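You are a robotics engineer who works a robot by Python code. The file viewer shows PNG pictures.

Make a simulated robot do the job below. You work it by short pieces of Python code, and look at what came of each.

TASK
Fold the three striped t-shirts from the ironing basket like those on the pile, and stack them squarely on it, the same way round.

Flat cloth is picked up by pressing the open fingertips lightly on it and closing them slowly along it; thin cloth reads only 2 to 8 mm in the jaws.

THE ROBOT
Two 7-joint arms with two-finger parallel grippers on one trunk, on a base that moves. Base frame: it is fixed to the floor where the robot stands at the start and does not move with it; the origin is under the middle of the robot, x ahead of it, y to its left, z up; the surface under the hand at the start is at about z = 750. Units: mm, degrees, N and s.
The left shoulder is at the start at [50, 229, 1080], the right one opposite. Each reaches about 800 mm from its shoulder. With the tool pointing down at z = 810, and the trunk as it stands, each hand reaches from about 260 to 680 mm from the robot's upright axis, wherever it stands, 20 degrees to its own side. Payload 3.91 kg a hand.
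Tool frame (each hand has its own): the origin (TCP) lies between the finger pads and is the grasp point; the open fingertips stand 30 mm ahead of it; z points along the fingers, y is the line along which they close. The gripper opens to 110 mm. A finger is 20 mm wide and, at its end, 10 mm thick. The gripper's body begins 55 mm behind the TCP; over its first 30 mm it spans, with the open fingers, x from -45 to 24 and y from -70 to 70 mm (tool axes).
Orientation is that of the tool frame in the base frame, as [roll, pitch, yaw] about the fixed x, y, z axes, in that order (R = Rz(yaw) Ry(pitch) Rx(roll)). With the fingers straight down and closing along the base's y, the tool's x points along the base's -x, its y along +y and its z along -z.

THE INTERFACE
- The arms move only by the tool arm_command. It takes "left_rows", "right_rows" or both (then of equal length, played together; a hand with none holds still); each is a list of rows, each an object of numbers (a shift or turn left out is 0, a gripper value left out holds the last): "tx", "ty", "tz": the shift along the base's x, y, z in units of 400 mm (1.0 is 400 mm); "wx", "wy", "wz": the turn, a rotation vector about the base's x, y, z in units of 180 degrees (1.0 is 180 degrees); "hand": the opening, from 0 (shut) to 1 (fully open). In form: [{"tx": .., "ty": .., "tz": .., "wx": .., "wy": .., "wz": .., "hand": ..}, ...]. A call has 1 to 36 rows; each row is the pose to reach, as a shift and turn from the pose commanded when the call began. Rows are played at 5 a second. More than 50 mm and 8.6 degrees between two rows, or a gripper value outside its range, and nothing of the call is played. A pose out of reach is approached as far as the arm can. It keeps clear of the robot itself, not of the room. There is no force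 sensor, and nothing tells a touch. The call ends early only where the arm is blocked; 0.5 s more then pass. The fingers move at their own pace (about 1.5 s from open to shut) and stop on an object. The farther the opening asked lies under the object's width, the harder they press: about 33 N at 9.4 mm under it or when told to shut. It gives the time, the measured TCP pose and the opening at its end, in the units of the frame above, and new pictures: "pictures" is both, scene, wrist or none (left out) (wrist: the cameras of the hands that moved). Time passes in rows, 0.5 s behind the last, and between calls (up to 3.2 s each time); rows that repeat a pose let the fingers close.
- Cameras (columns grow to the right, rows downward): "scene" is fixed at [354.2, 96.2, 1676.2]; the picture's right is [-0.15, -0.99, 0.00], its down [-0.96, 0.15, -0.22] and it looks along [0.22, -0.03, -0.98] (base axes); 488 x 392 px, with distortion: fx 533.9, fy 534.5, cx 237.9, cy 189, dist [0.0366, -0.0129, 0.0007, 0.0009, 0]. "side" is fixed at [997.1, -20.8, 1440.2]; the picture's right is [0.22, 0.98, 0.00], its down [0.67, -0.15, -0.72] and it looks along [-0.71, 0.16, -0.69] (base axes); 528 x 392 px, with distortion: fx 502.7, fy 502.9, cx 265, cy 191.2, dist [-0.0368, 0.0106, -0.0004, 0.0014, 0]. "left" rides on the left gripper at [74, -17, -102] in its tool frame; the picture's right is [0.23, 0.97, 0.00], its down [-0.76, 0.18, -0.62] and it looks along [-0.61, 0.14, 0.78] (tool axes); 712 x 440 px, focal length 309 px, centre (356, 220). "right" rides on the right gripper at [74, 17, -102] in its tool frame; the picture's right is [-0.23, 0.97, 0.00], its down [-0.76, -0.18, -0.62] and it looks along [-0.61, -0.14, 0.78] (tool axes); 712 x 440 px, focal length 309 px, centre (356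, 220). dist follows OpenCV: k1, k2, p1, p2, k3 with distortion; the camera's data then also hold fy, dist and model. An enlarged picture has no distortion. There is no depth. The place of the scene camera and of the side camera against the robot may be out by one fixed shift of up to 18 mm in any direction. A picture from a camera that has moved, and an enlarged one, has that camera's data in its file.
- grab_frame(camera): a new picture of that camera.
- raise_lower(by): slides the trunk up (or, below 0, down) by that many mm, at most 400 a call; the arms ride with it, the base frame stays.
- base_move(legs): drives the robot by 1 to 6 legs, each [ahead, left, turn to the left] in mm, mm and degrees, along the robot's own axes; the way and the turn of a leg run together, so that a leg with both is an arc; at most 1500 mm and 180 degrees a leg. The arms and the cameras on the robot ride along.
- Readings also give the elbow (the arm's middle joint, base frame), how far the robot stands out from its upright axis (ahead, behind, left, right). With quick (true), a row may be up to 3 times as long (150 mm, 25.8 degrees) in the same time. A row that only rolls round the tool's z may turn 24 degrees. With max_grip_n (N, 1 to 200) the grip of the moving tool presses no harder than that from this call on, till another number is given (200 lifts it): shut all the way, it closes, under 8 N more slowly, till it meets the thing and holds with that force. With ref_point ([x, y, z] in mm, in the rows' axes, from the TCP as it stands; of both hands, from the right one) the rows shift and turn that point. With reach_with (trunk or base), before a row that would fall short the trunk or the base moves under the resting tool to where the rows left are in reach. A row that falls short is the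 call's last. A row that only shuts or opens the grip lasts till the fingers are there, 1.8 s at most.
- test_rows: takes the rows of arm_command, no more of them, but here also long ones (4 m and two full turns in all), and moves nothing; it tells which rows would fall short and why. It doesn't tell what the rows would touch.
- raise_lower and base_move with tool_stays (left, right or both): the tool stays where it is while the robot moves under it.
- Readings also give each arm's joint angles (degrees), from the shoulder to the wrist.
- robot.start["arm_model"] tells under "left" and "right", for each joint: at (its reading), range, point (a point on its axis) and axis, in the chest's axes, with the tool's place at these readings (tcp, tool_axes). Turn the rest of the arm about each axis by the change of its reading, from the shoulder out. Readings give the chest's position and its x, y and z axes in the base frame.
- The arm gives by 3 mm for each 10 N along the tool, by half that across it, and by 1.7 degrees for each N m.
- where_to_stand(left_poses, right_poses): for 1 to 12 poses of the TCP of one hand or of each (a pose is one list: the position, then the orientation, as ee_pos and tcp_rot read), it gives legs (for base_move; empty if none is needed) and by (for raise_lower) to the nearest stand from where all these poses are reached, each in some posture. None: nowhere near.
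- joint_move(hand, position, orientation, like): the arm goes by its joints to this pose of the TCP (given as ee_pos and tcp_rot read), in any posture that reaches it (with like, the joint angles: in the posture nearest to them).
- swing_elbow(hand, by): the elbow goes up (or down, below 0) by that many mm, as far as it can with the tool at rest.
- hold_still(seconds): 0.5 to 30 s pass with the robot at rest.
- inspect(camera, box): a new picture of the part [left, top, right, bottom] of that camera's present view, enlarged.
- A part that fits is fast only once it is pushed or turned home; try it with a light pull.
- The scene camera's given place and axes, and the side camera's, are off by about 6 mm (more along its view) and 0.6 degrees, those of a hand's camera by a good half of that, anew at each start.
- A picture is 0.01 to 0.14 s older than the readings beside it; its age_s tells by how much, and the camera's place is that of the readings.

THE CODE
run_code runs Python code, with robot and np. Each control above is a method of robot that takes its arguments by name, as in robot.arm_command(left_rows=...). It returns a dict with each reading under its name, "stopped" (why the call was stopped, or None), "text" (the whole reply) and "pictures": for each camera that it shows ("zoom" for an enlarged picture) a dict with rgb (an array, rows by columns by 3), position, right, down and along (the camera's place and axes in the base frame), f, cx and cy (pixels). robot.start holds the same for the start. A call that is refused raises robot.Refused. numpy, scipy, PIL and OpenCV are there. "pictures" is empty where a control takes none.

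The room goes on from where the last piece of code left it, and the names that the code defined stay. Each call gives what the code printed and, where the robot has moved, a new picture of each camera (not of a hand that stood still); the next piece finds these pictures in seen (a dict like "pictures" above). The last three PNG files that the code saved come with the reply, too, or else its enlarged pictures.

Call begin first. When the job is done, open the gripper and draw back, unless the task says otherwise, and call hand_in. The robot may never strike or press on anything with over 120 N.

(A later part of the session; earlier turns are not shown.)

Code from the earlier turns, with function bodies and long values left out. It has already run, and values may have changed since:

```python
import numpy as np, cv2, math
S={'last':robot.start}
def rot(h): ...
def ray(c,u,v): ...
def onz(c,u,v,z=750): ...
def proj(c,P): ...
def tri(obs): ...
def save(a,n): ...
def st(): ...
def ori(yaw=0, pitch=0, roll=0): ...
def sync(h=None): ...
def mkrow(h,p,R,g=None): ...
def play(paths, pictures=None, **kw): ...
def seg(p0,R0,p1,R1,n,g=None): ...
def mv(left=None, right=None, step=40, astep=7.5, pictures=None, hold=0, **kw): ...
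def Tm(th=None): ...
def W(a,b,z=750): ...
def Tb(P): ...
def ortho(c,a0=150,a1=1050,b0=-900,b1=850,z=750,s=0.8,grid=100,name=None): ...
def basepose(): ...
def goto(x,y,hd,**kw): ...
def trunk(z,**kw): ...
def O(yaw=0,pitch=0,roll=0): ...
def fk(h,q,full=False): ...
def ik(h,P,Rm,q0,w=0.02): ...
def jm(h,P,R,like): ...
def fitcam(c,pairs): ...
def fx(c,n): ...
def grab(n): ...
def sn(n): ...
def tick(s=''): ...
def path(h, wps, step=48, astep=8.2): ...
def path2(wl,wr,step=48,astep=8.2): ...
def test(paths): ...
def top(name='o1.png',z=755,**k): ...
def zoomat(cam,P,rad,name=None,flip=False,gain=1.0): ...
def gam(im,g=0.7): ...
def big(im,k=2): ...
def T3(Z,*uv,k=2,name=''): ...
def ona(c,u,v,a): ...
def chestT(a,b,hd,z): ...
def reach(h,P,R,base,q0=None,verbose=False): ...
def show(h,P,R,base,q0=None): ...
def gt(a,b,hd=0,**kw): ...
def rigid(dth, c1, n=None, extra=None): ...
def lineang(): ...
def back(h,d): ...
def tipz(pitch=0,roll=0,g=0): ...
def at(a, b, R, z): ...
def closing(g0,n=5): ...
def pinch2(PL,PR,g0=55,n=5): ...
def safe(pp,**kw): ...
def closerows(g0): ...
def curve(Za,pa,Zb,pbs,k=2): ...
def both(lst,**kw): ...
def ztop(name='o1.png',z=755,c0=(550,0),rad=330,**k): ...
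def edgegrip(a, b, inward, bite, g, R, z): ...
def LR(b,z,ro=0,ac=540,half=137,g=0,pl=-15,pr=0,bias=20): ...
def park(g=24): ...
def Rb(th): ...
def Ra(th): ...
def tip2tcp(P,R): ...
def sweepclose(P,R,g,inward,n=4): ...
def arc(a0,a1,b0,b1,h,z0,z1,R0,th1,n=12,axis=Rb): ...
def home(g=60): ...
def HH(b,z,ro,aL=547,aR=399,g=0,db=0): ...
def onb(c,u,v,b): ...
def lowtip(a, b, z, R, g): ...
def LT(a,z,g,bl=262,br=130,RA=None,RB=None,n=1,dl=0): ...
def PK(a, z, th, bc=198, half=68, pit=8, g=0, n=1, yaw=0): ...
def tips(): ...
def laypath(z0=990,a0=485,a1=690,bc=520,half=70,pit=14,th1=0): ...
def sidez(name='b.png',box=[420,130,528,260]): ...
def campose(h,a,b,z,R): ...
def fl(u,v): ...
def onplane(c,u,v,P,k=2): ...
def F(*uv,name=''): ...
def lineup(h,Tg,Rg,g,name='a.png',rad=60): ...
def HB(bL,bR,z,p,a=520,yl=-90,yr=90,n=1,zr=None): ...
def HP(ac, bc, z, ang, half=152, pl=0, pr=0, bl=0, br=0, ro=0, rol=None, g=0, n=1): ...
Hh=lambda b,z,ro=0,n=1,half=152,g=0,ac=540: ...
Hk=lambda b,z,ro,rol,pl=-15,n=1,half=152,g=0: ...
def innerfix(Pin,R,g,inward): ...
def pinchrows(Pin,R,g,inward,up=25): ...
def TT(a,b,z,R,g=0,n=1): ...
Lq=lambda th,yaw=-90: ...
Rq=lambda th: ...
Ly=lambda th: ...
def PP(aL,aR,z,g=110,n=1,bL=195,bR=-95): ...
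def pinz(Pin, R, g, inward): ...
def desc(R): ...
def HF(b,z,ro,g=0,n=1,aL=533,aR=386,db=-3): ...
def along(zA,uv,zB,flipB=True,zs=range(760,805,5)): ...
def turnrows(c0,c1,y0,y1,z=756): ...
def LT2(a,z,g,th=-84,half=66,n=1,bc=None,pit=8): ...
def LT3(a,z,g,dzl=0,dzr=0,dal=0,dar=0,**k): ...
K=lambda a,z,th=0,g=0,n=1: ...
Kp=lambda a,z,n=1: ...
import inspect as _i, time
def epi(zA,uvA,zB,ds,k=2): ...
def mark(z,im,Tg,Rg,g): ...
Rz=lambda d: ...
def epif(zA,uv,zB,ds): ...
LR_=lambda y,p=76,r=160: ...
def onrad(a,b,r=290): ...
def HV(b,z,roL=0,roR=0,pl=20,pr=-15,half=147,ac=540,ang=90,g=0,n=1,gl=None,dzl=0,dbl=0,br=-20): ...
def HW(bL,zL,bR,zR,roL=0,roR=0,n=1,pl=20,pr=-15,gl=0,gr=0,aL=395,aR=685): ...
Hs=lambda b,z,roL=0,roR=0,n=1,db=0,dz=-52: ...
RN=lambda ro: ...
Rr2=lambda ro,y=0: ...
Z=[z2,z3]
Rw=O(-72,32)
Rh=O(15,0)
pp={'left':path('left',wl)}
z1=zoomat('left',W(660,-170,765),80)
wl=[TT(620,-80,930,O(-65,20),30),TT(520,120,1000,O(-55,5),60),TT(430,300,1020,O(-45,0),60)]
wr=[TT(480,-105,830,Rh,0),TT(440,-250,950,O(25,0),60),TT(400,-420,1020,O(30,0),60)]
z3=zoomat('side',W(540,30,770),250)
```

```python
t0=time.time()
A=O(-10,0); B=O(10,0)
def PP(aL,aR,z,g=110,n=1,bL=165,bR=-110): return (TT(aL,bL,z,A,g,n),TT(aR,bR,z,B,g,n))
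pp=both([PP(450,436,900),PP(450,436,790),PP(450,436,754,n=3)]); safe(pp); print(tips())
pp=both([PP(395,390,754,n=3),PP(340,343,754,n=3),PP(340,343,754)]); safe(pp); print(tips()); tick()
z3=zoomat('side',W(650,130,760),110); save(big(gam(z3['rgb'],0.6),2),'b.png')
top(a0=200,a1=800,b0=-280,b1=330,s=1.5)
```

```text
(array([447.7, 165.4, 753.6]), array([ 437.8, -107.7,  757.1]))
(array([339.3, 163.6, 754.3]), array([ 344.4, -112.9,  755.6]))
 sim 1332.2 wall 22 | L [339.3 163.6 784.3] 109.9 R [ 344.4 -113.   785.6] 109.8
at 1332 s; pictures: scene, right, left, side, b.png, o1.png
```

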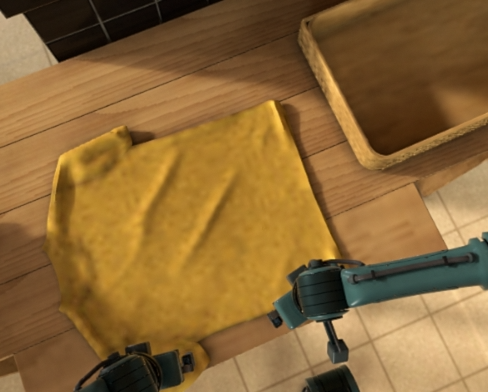

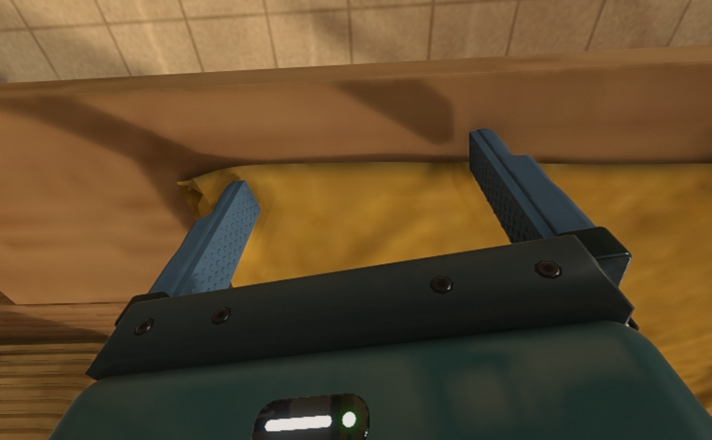

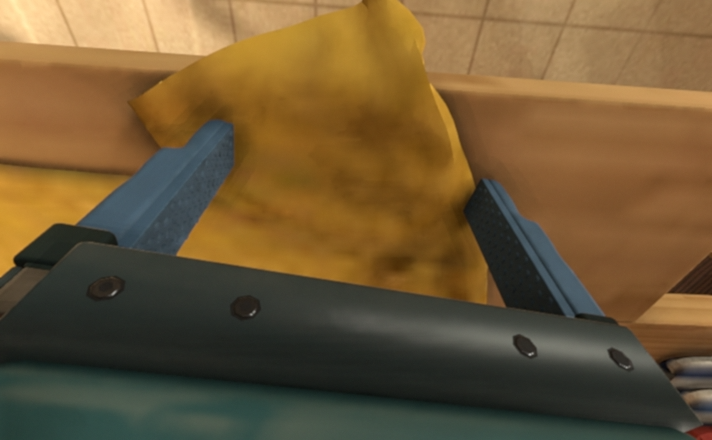

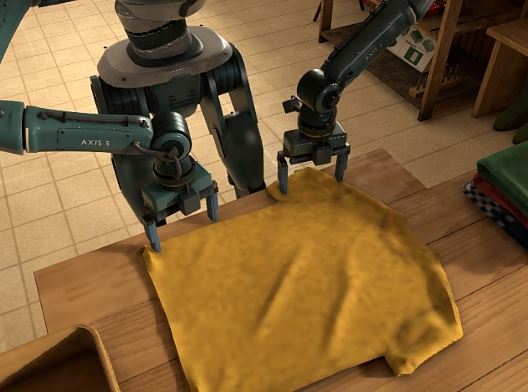

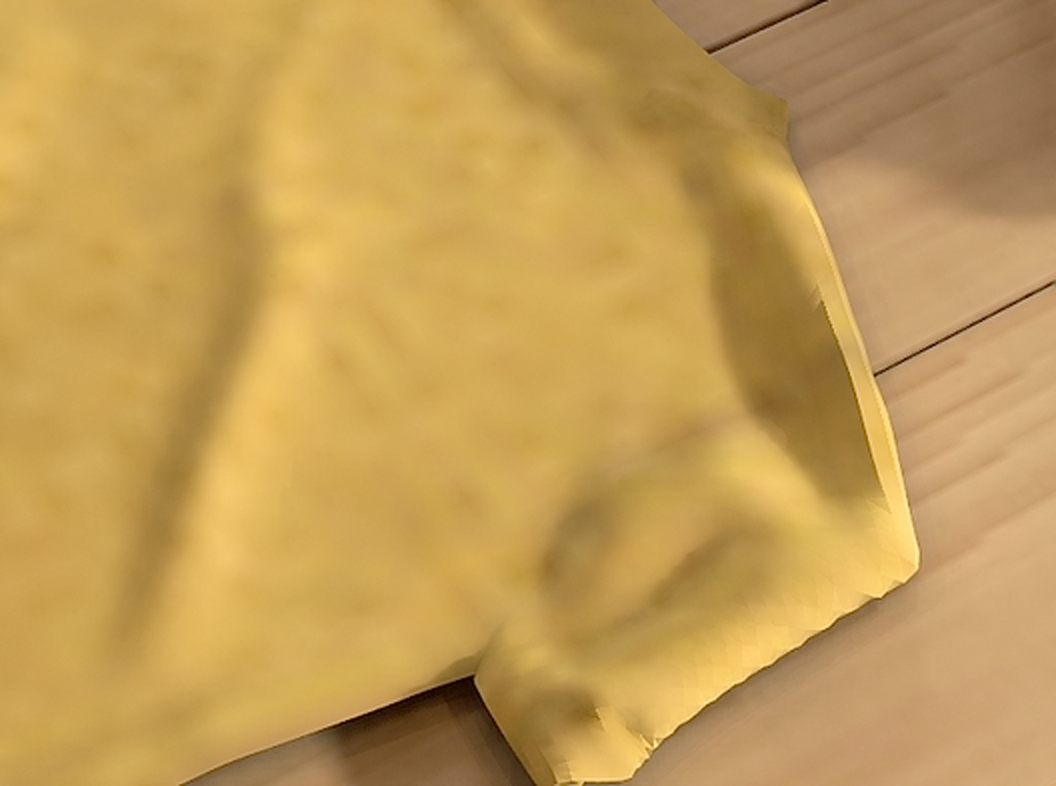

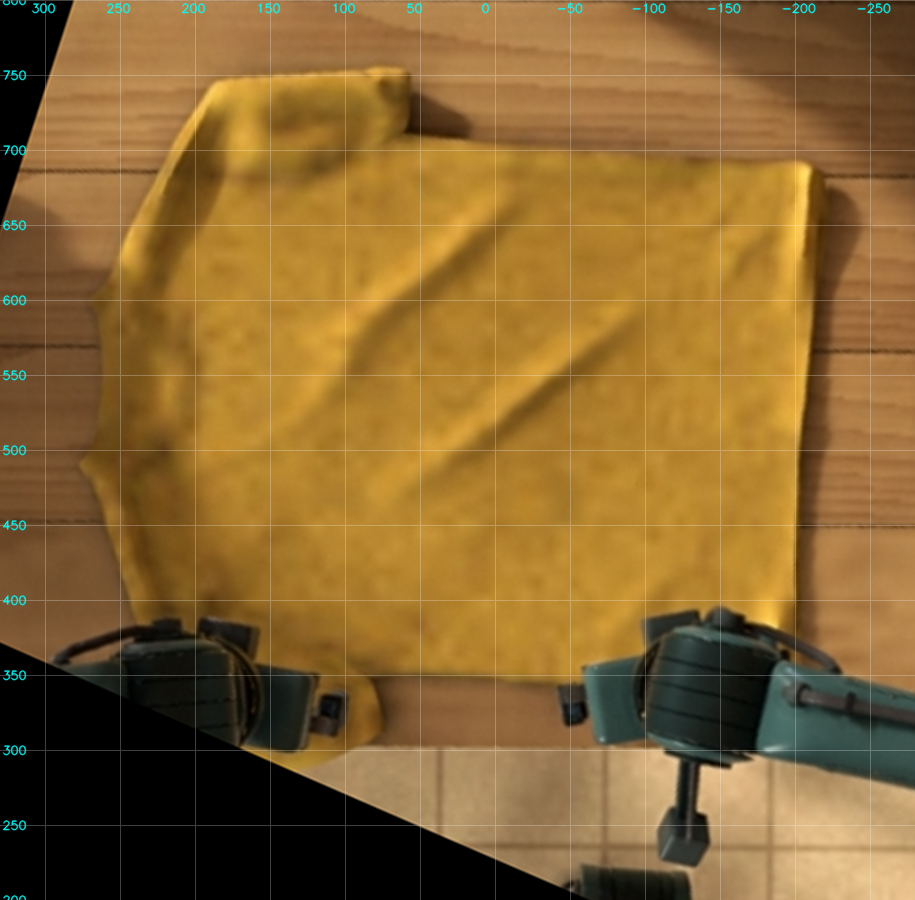

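```python
t0=time.time()
def P2(aL,bL,aR,bR,z,g=110,n=1,zr=None): return (TT(aL,bL,z,A,g,n),TT(aR,bR,z if zr is None else zr,B,g,n))
safe(both([P2(340,165,343,-110,800),P2(480,140,480,-110,830)]))
gt(40,20,0,tool_stays='both')
safe(both([P2(545,140,545,-115,800),P2(545,140,545,-115,770),P2(545,140,545,-115,750.5,n=3,zr=749.5)])); print(tips())
safe(both([P2(562,152,571,-103,750.5,n=2,zr=749.5),P2(580,164,598,-91,750.5,n=2,zr=749.5),P2(580,164,598,-91,750.5,zr=749.5)])); print(tips())
safe(both([P2(580,164,598,-91,800),P2(520,250,520,-200,930,40),(TT(430,440,1020,O(-45,0),40),TT(400,-330,1020,O(30,0),40))])); tick()
top(a0=270,a1=850,b0=-280,b1=330,s=1.6)
z3=zoomat('side',W(360,150,760),110); save(big(gam(z3['rgb'],0.6),2),'b.png')
```

```text
base [40.  26.3 14.6] table [45.4 15.1]
(array([545.7, 140.9, 752.5]), array([ 545.6, -116. ,  753. ]))
(array([579.2, 163. , 752. ]), array([597.3, -90.3, 751.6]))
 sim 1341.9 wall 34 | L [ 429.8  439.1 1049.1] 40.6 R [ 402.2 -328.7 1048.7] 40.4
at 1342 s; pictures: scene, right, left, side, o1.png, b.png
```

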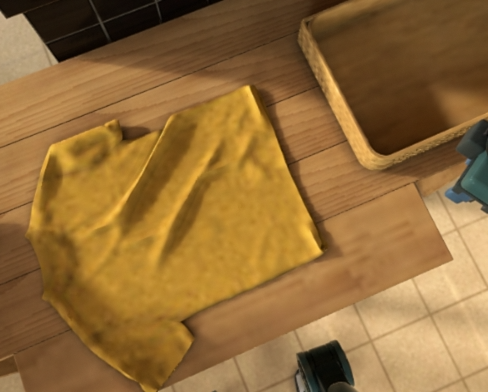

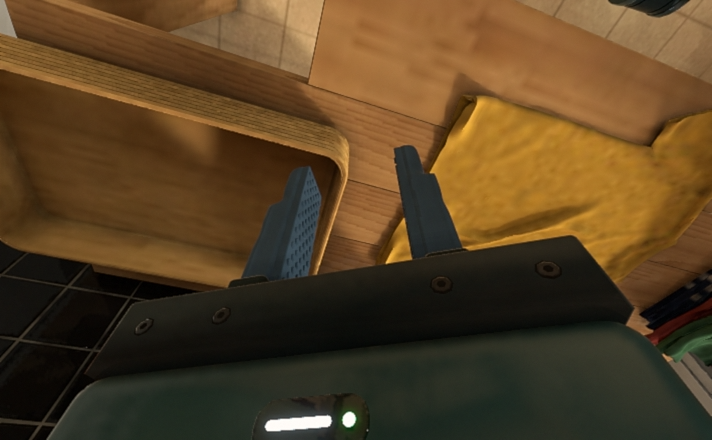

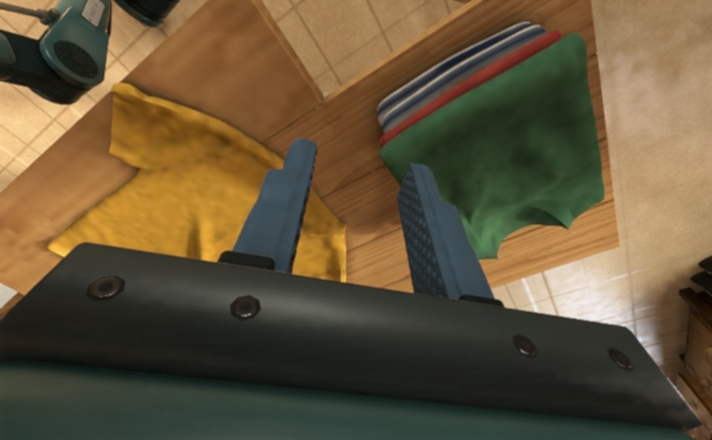

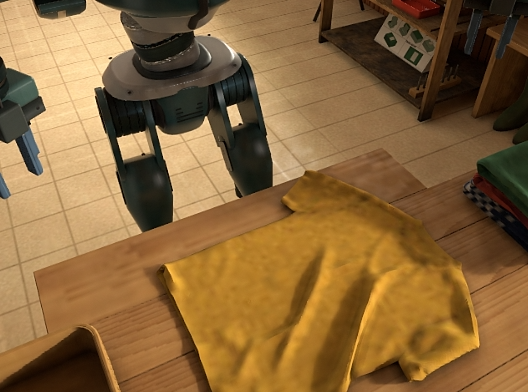

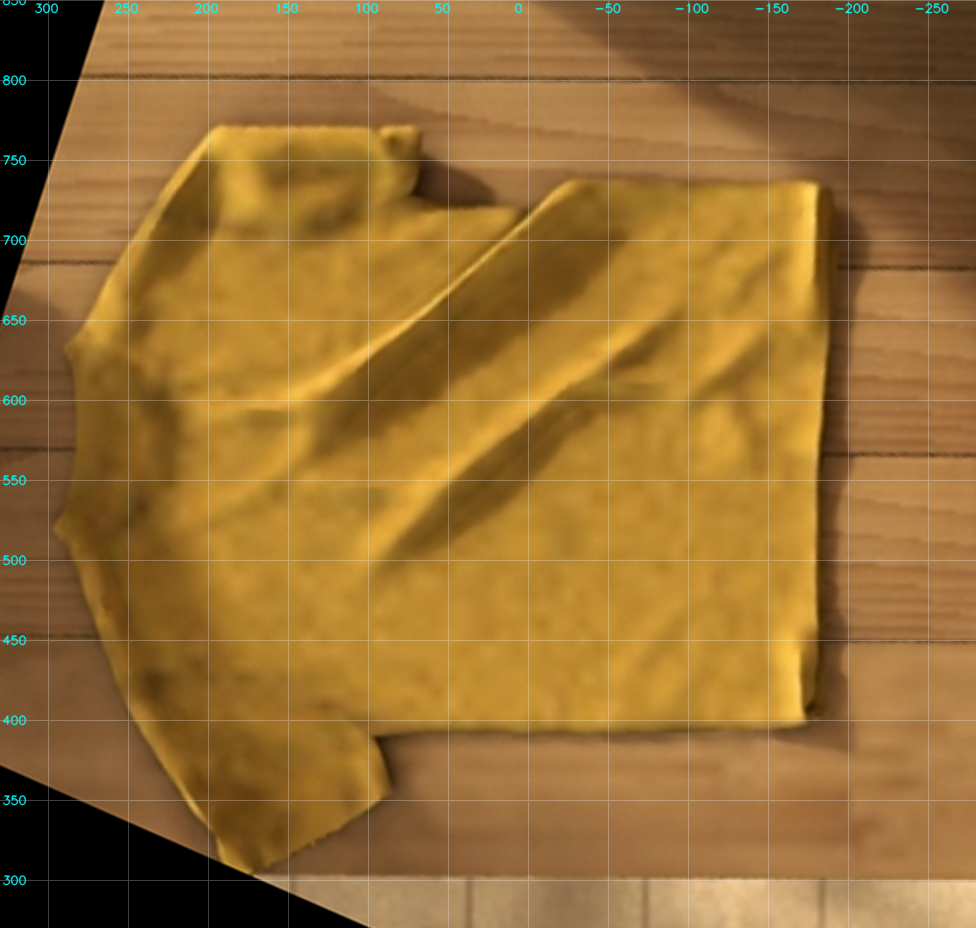

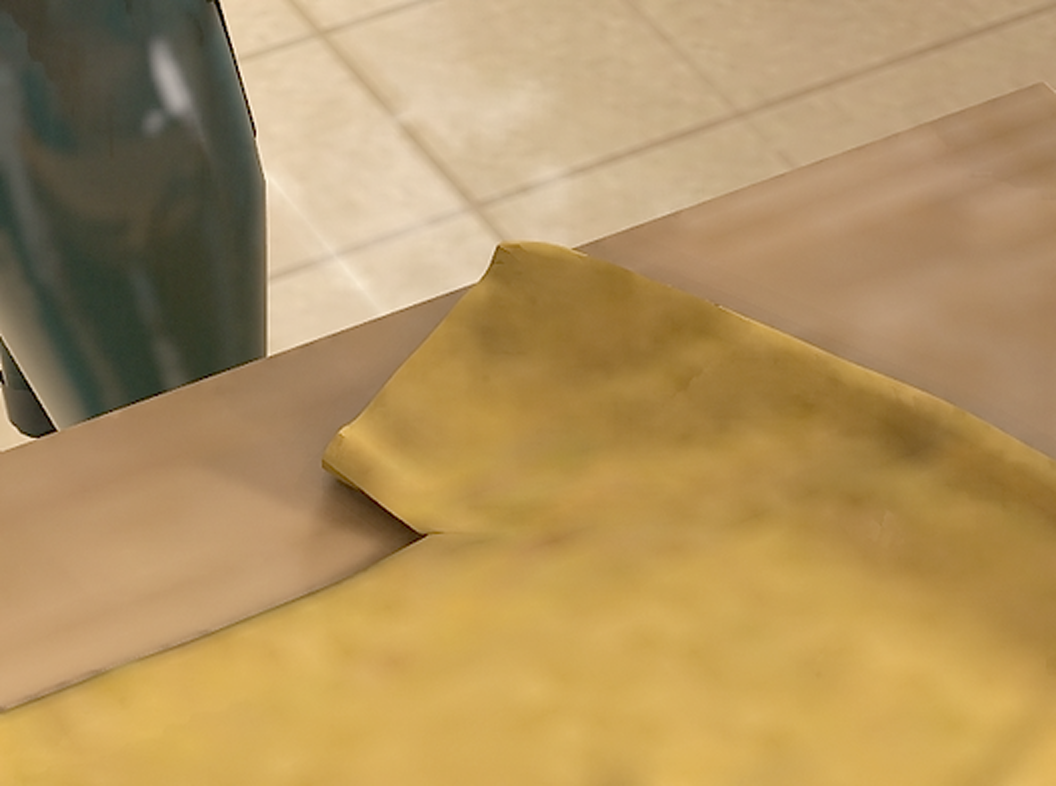

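```python
t0=time.time()
gt(15,10,0)
RLs=O(-62,0); RRs=O(90,0)
PinL=W(340,160,750.8); PinR=W(421,-158,750.3)
wl=[TT(380,330,950,O(-55,0),36),(innerfix(PinL,RLs,36,28)+[0,0,70],RLs,36)]
wr=[TT(390,-230,950,O(65,0),40),(innerfix(PinR,RRs,40,0)+[0,0,70],RRs,40)]
pp=path2(wl,wr); test(pp); safe(pp)
zl=lineup('left',PinL-W(np.cos(np.radians(28)),np.sin(np.radians(28)),0)*18,RLs,36,'a.png',70)
zr=lineup('right',PinR-W(1,0,0)*20,RRs,40,'b.png',70); tick()
```

```text
base [ 7.3 10.4 15.4] table [9.7 8.2]
every row is in reach
 sim 1346.1 wall 12 | L [324.1 149.2 849. ] 36.5 R [ 400.3 -158.4  852.5] 40.4
at 1346 s; pictures: scene, right, left, side, a.png, b.png
```

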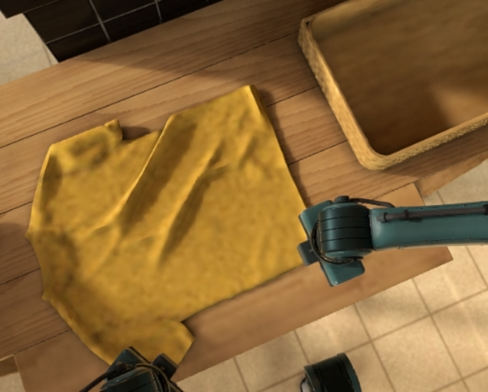

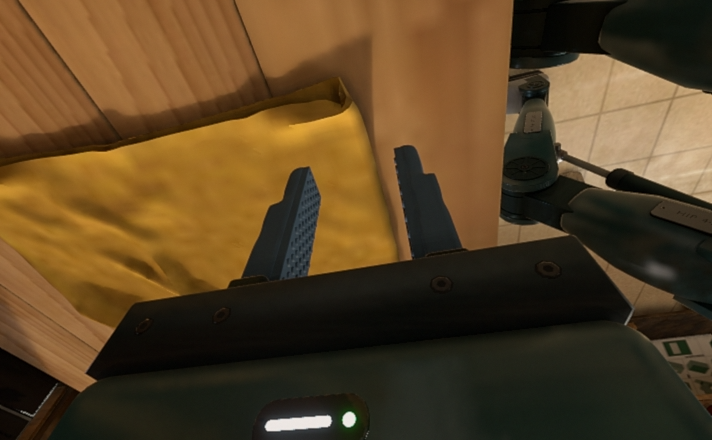

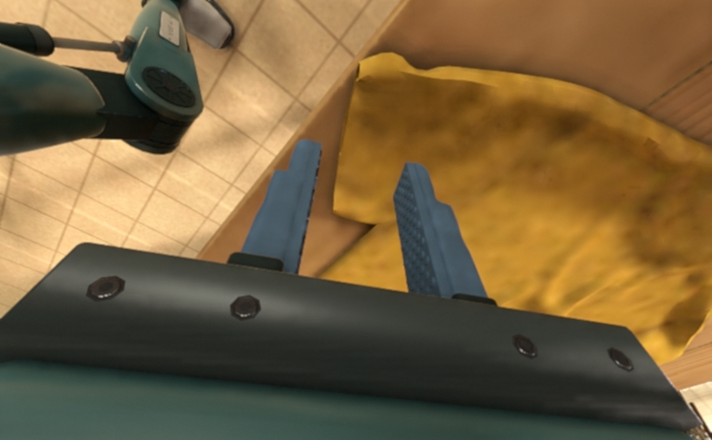

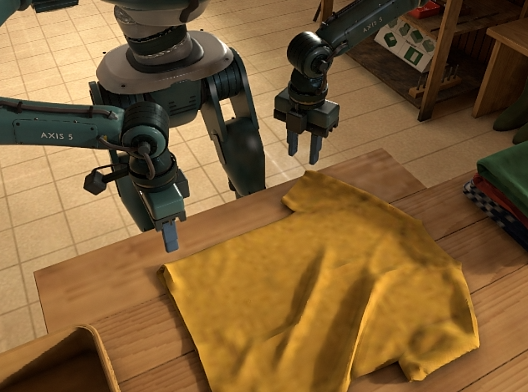

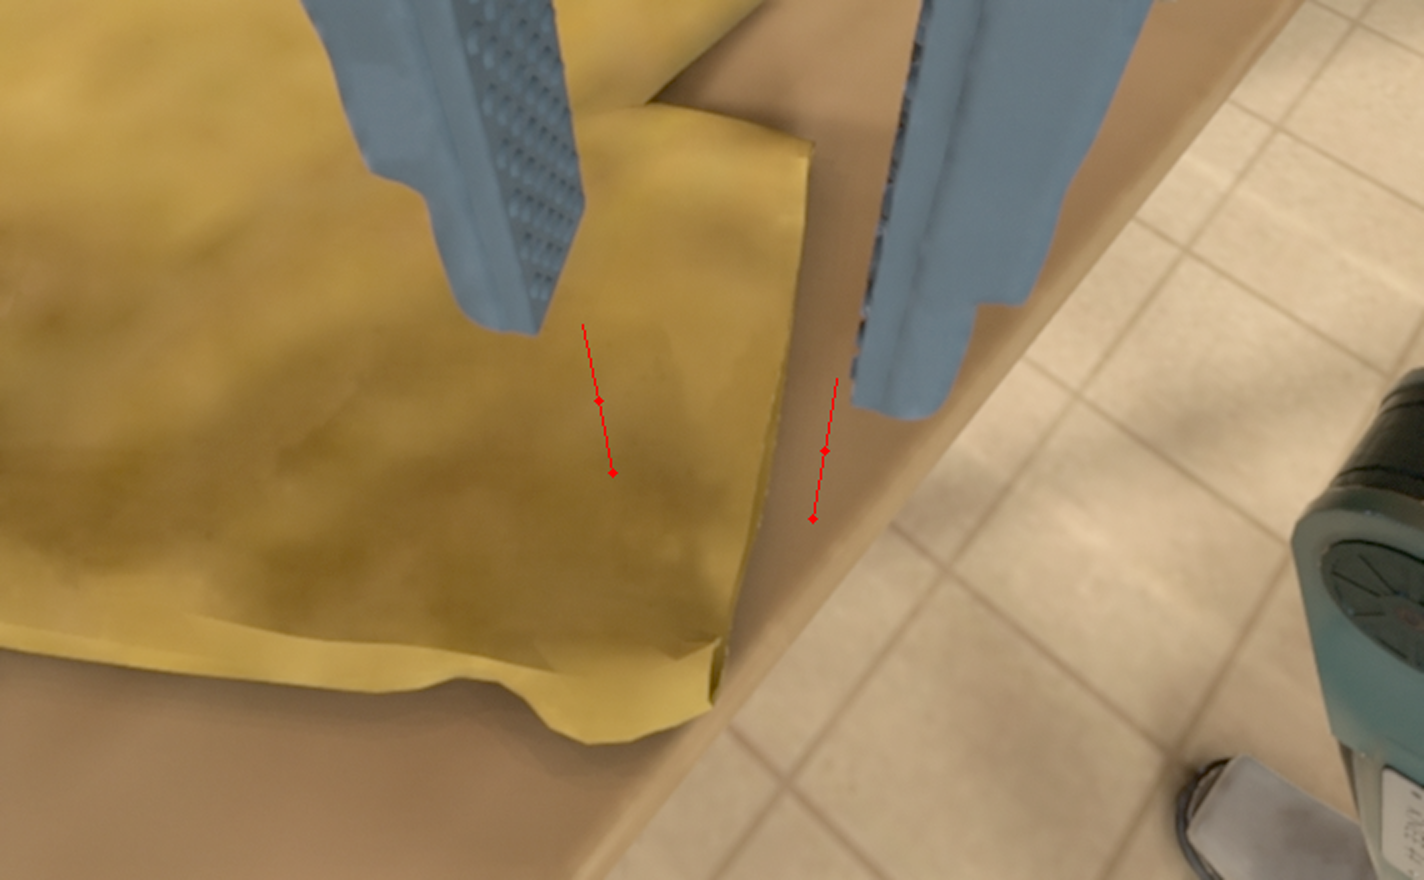

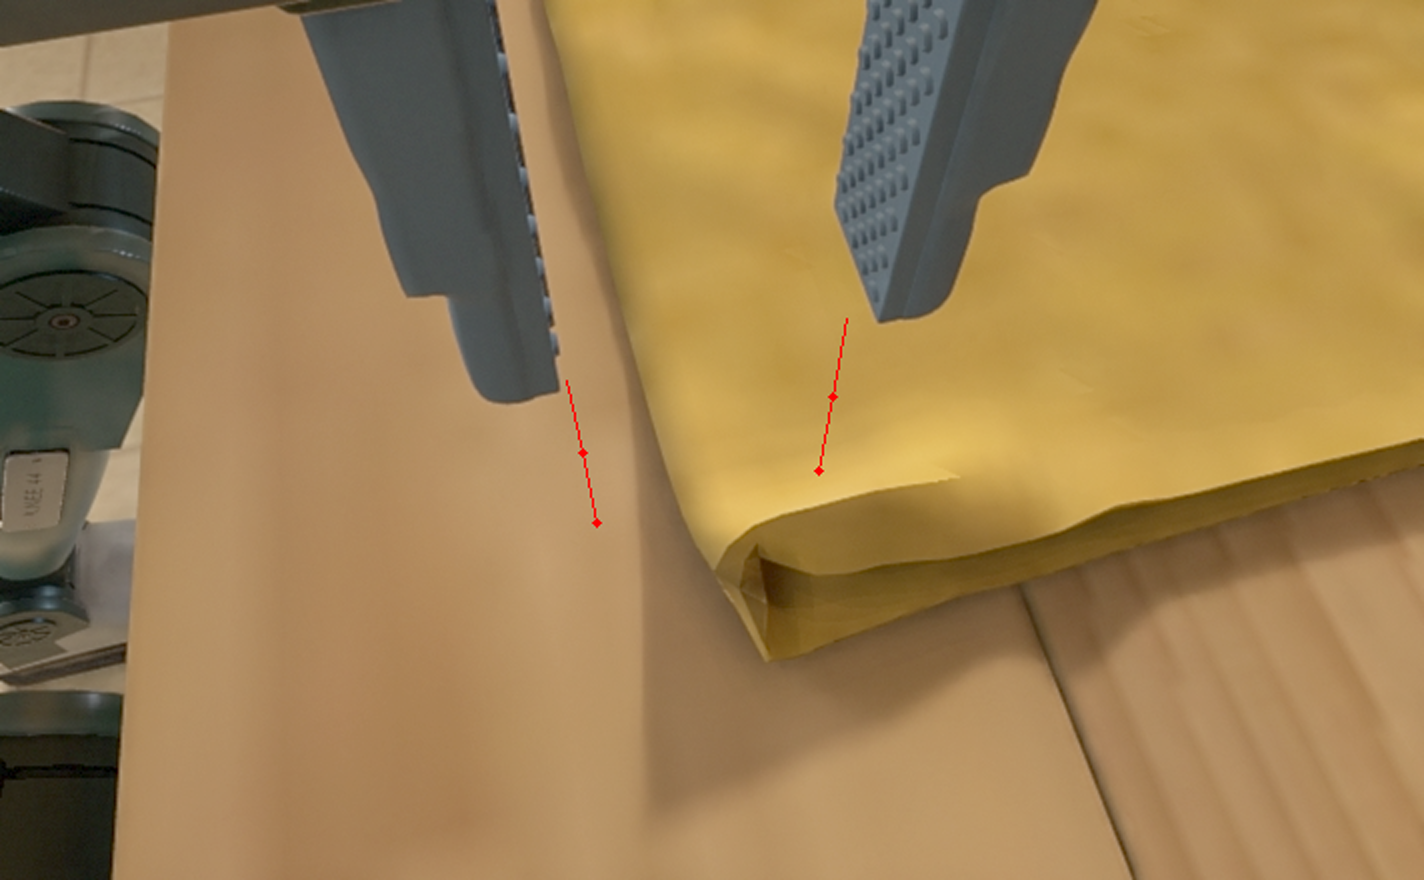

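```python
t0=time.time()
wl=pinchrows(PinL,RLs,36,28)+[TT(339,159,772,RLs,0,2)]
wr=pinchrows(PinR,RRs,40,0)+[TT(420,-158,762,RRs,0,2)]
safe(path2(wl,wr)); tick(); print(tips())
zl=zoomat('left',W(340,160,770),60); zr=zoomat('right',W(420,-158,765),60)
save(np.vstack([gam(zl['rgb'][::-1,::-1],0.6),gam(zr['rgb'][::-1,::-1],0.6)]),'a.png')
```

```text
sim 1349.0 wall 24 | L [340.2 156.7 803.4] 3.4 R [ 417.8 -158.7  791.8] 3.2
(array([340.2, 156.6, 773.4]), array([ 417.8, -158.7,  761.8]))
at 1349 s; pictures: scene, right, left, side, a.png
```

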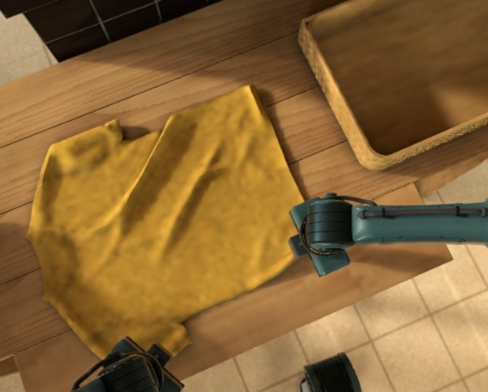

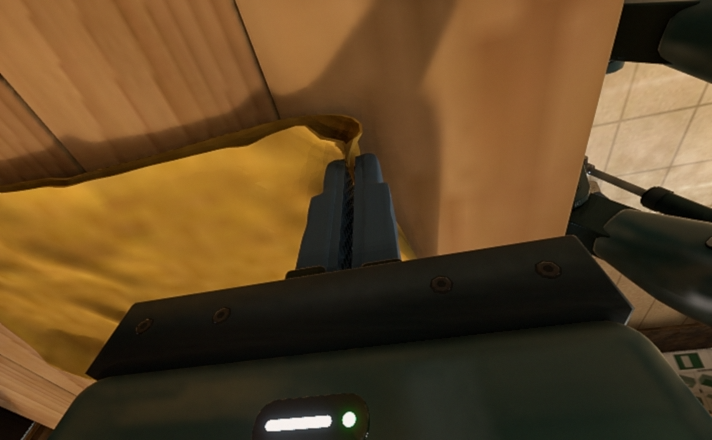

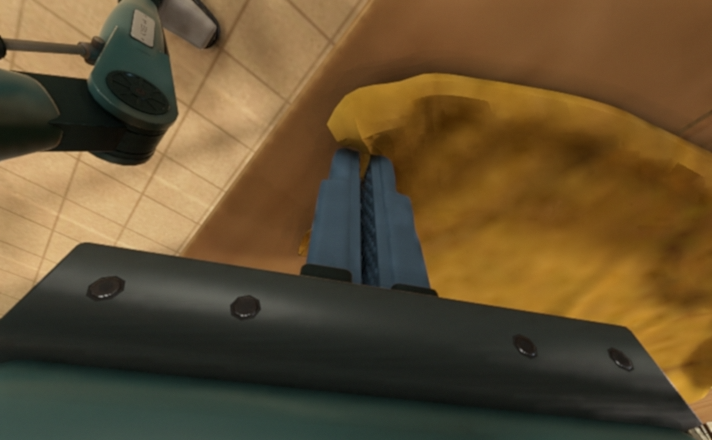

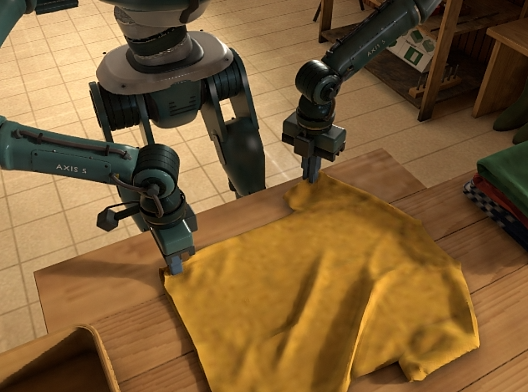

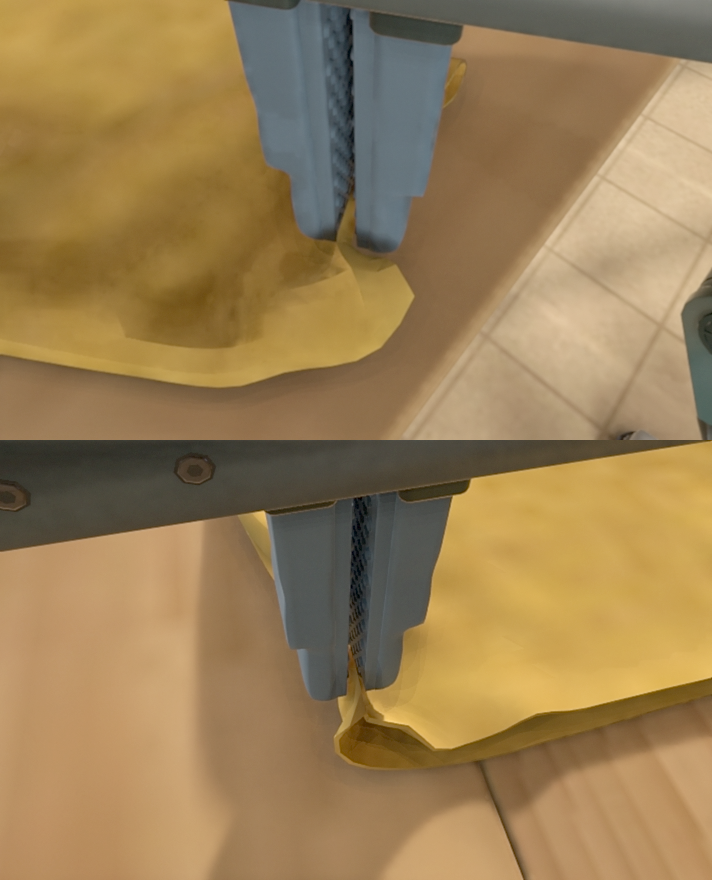

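```python
t0=time.time()
wl=[TT(345,160,800,Lq(0,-68)),TT(365,160,835,Lq(0,-76)),TT(400,160,862,Lq(2,-84)),TT(440,160,875,Lq(4,-90)),TT(475,160,876,Lq(6,-94))]
wr=[TT(422,-159,772,Rq(0)),TT(428,-159,781,Rq(2)),TT(438,-159,789,Rq(5)),TT(451,-159,794,Rq(8)),TT(464,-159,795,Rq(12))]
safe(path2(wl,wr)); gt(50,10,0,tool_stays='both'); tick(); print(tips())
z3=zoomat('side',W(470,60,800),250); save(big(gam(z3['rgb'],0.6),2),'a.png')
```

```text
base [47.  28.8 14.8] table [52.9 15.7]
 sim 1352.5 wall 41 | L [480.9 158.5 905.6] 3.4 R [ 469.3 -160.1  823.5] 3.2
(array([477.7, 158.6, 875.8]), array([ 463.1, -160. ,  794.1]))
at 1353 s; pictures: scene, right, left, side, a.png
```

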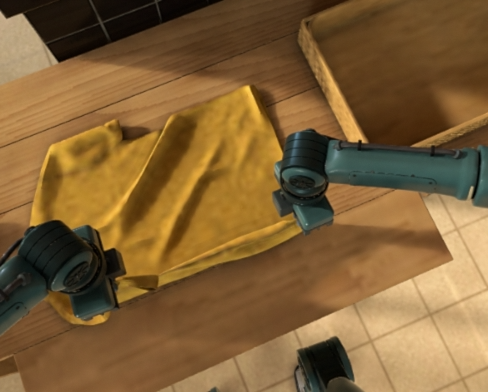

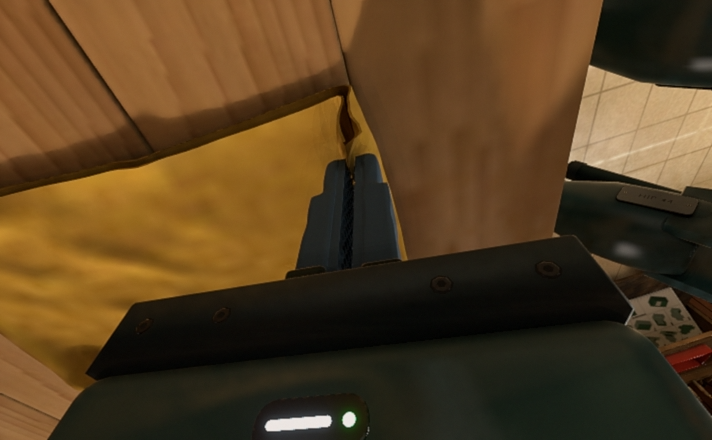

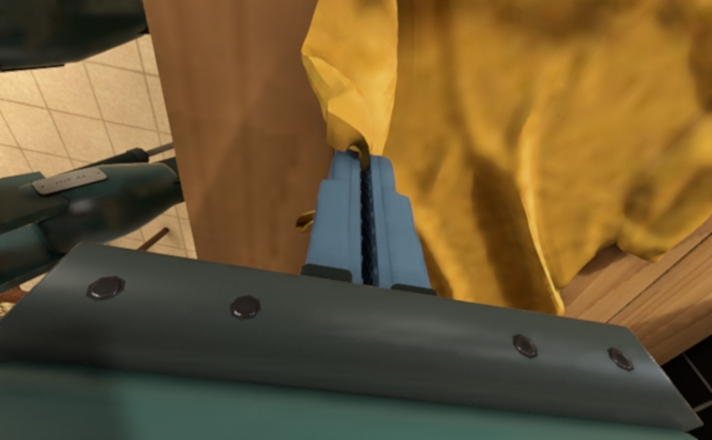

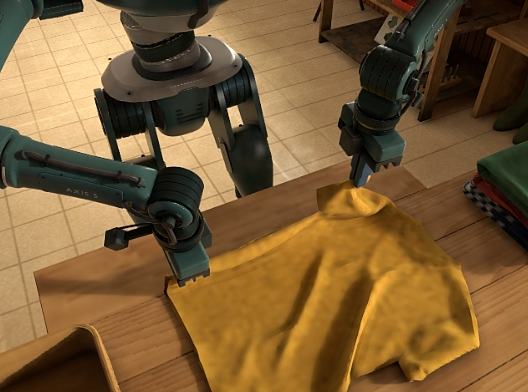

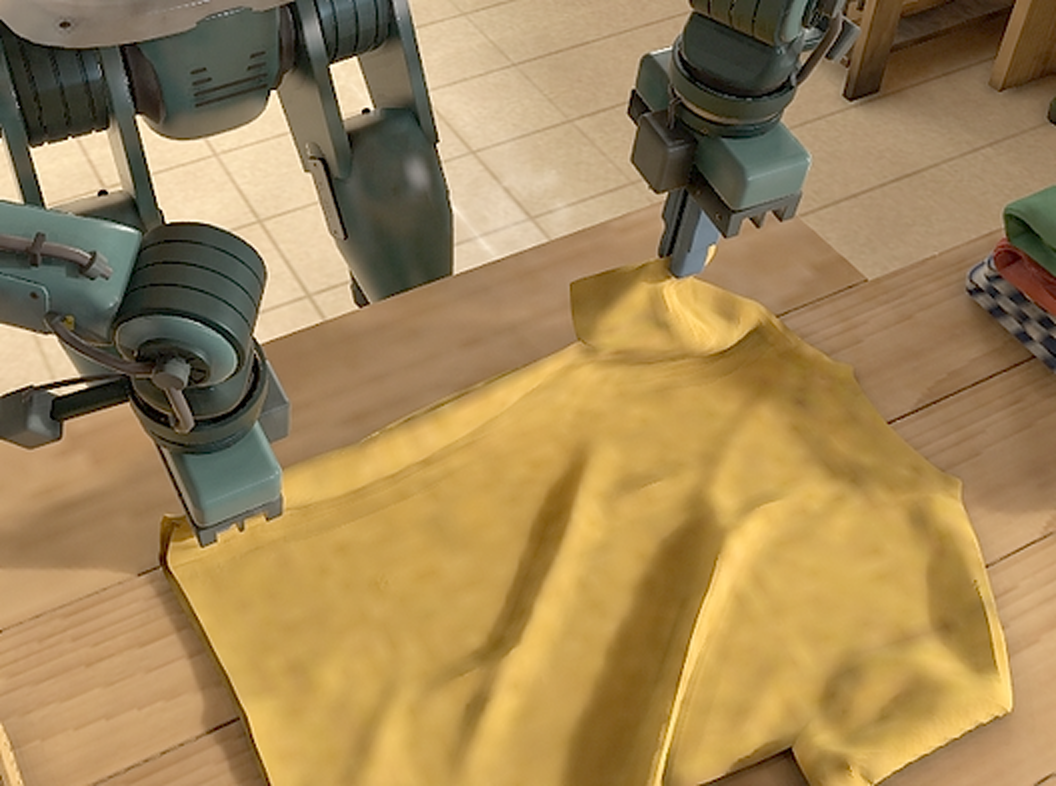

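```python
t0=time.time()
wl=[TT(505,160,880,Lq(8,-98)),TT(540,160,862,Lq(12,-102)),TT(568,160,832,Lq(16,-106)),TT(583,160,802,Lq(20,-108)),TT(586,160,780,Lq(22,-110),n=2)]
wr=[TT(474,-159,794,Rq(16)),TT(483,-159,790,Rq(20)),TT(490,-159,784,Rq(25)),TT(494,-159,777,Rq(30)),TT(495,-159,771,Rq(33))]
safe(path2(wl,wr)); tick(); print(tips())
top(a0=350,a1=850,b0=-250,b1=330,s=1.8)
z3=zoomat('side',W(520,150,780),150); save(big(gam(z3['rgb'],0.6),2),'a.png')
```

```text
sim 1354.4 wall 18 | L [596.8 158.6 807. ] 3.4 R [ 510.7 -157.2  796.3] 3.2
(array([585.5, 158.6, 779.2]), array([ 494.5, -157.4,  771.1]))
at 1354 s; pictures: scene, right, left, side, o1.png, a.png
```

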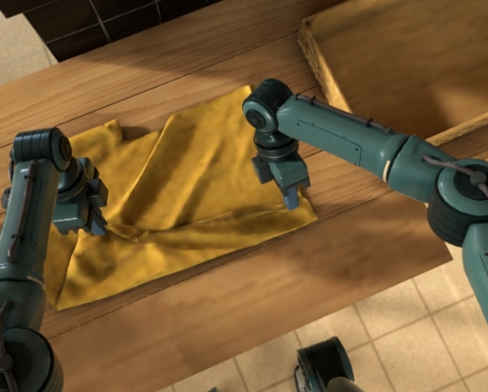

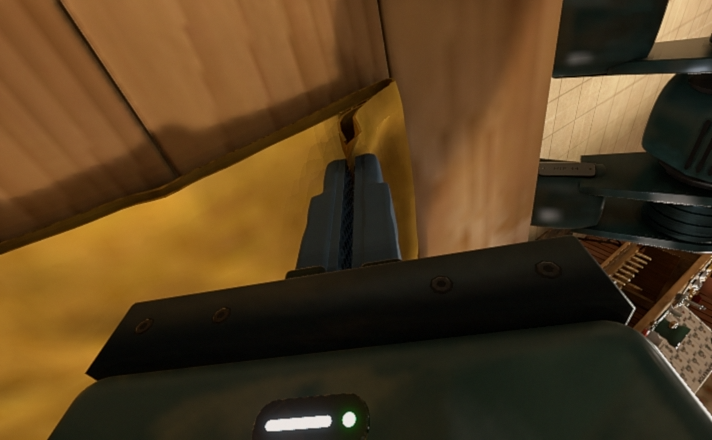

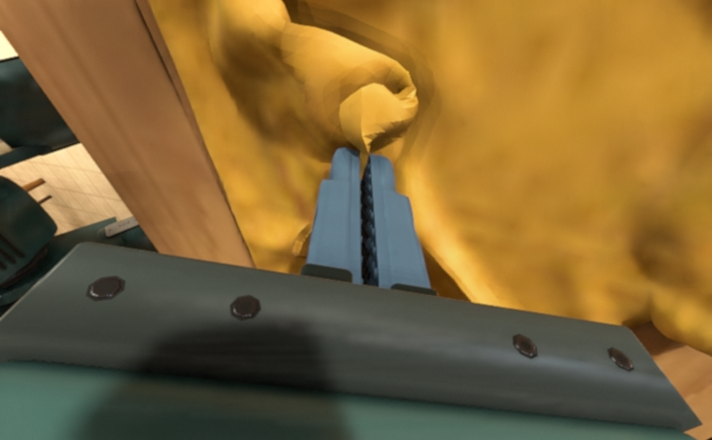

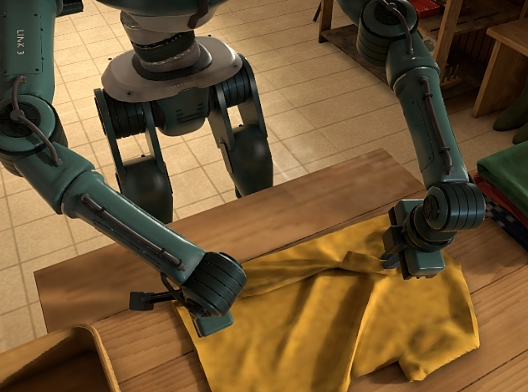

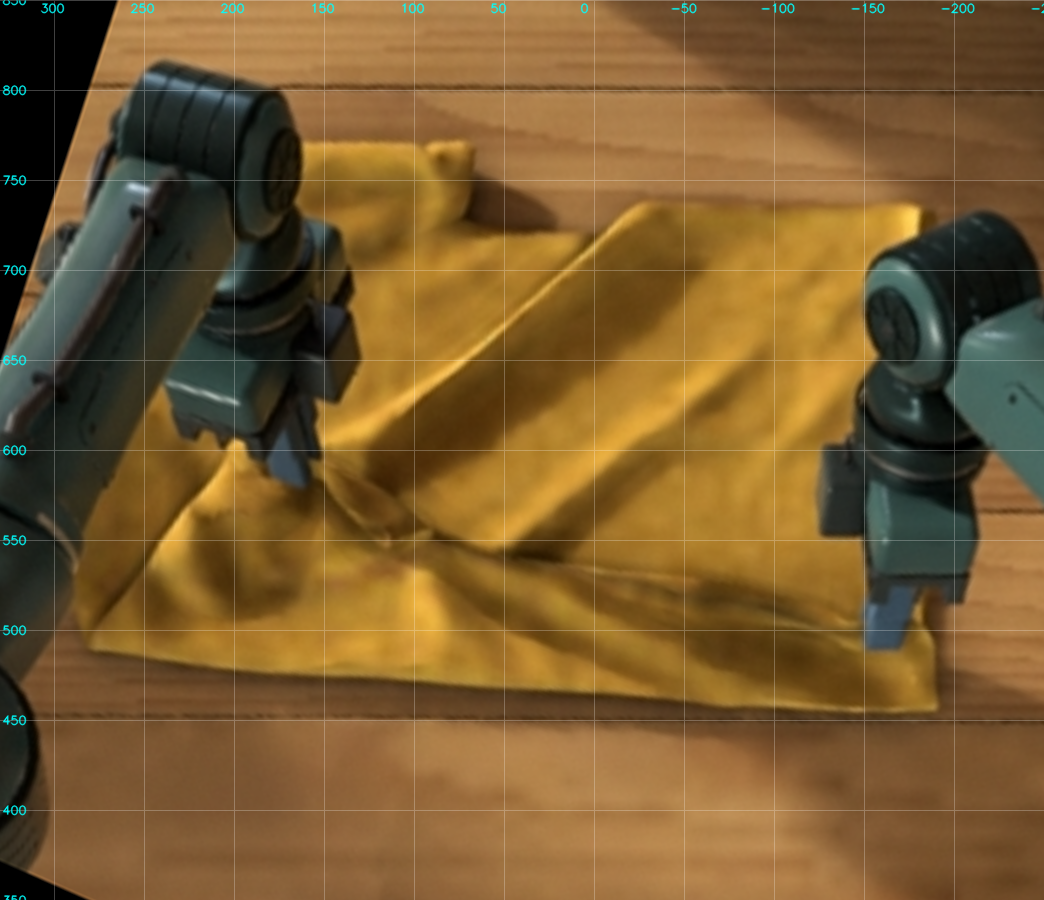

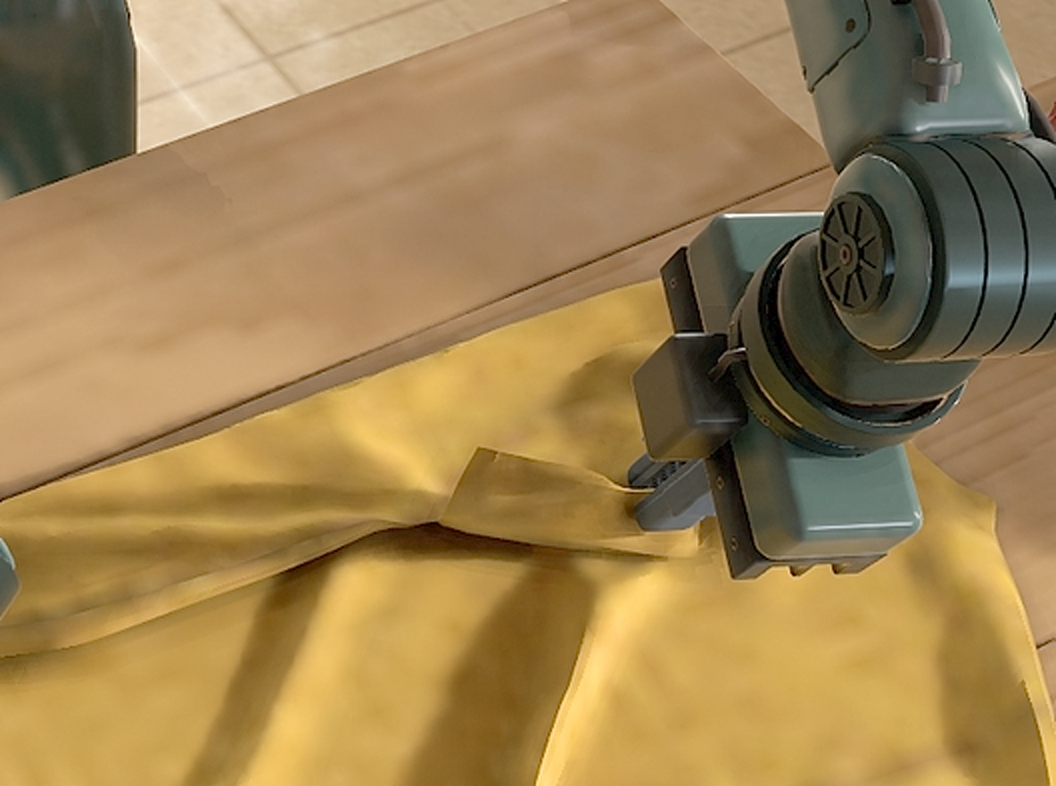

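```python
t0=time.time()
wl=[TT(572,162,812,Lq(18,-108)),TT(540,166,850,Lq(12,-104)),TT(490,170,872,Lq(8,-100)),TT(455,172,870,Lq(6,-98),n=2),TT(500,172,868,Lq(10,-102)),TT(540,172,844,Lq(16,-106)),TT(566,172,812,Lq(20,-108)),TT(576,172,780,Lq(24,-110),n=2)]
wr=[TT(498,-158,778,Rq(33)),TT(502,-158,780,Rq(33)),TT(505,-157,780,Rq(33)),TT(507,-157,780,Rq(33)),TT(510,-157,780,Rq(34)),TT(513,-157,778,Rq(35)),TT(516,-157,774,Rq(35)),TT(517,-157,768,Rq(35))]
safe(path2(wl,wr)); tick(); print(tips())
top(a0=350,a1=850,b0=-250,b1=330,s=1.8)
zl=zoomat('left',W(520,250,765),90); save(gam(zl['rgb'][::-1,::-1],0.6),'a.png')
```

```text
sim 1357.8 wall 35 | L [589.5 174.  805. ] 3.2 R [ 534.9 -156.9  792.6] 3.2
(array([577.3, 174. , 777.6]), array([ 517.8, -156.8,  768. ]))
at 1358 s; pictures: scene, right, left, side, o1.png, a.png
```

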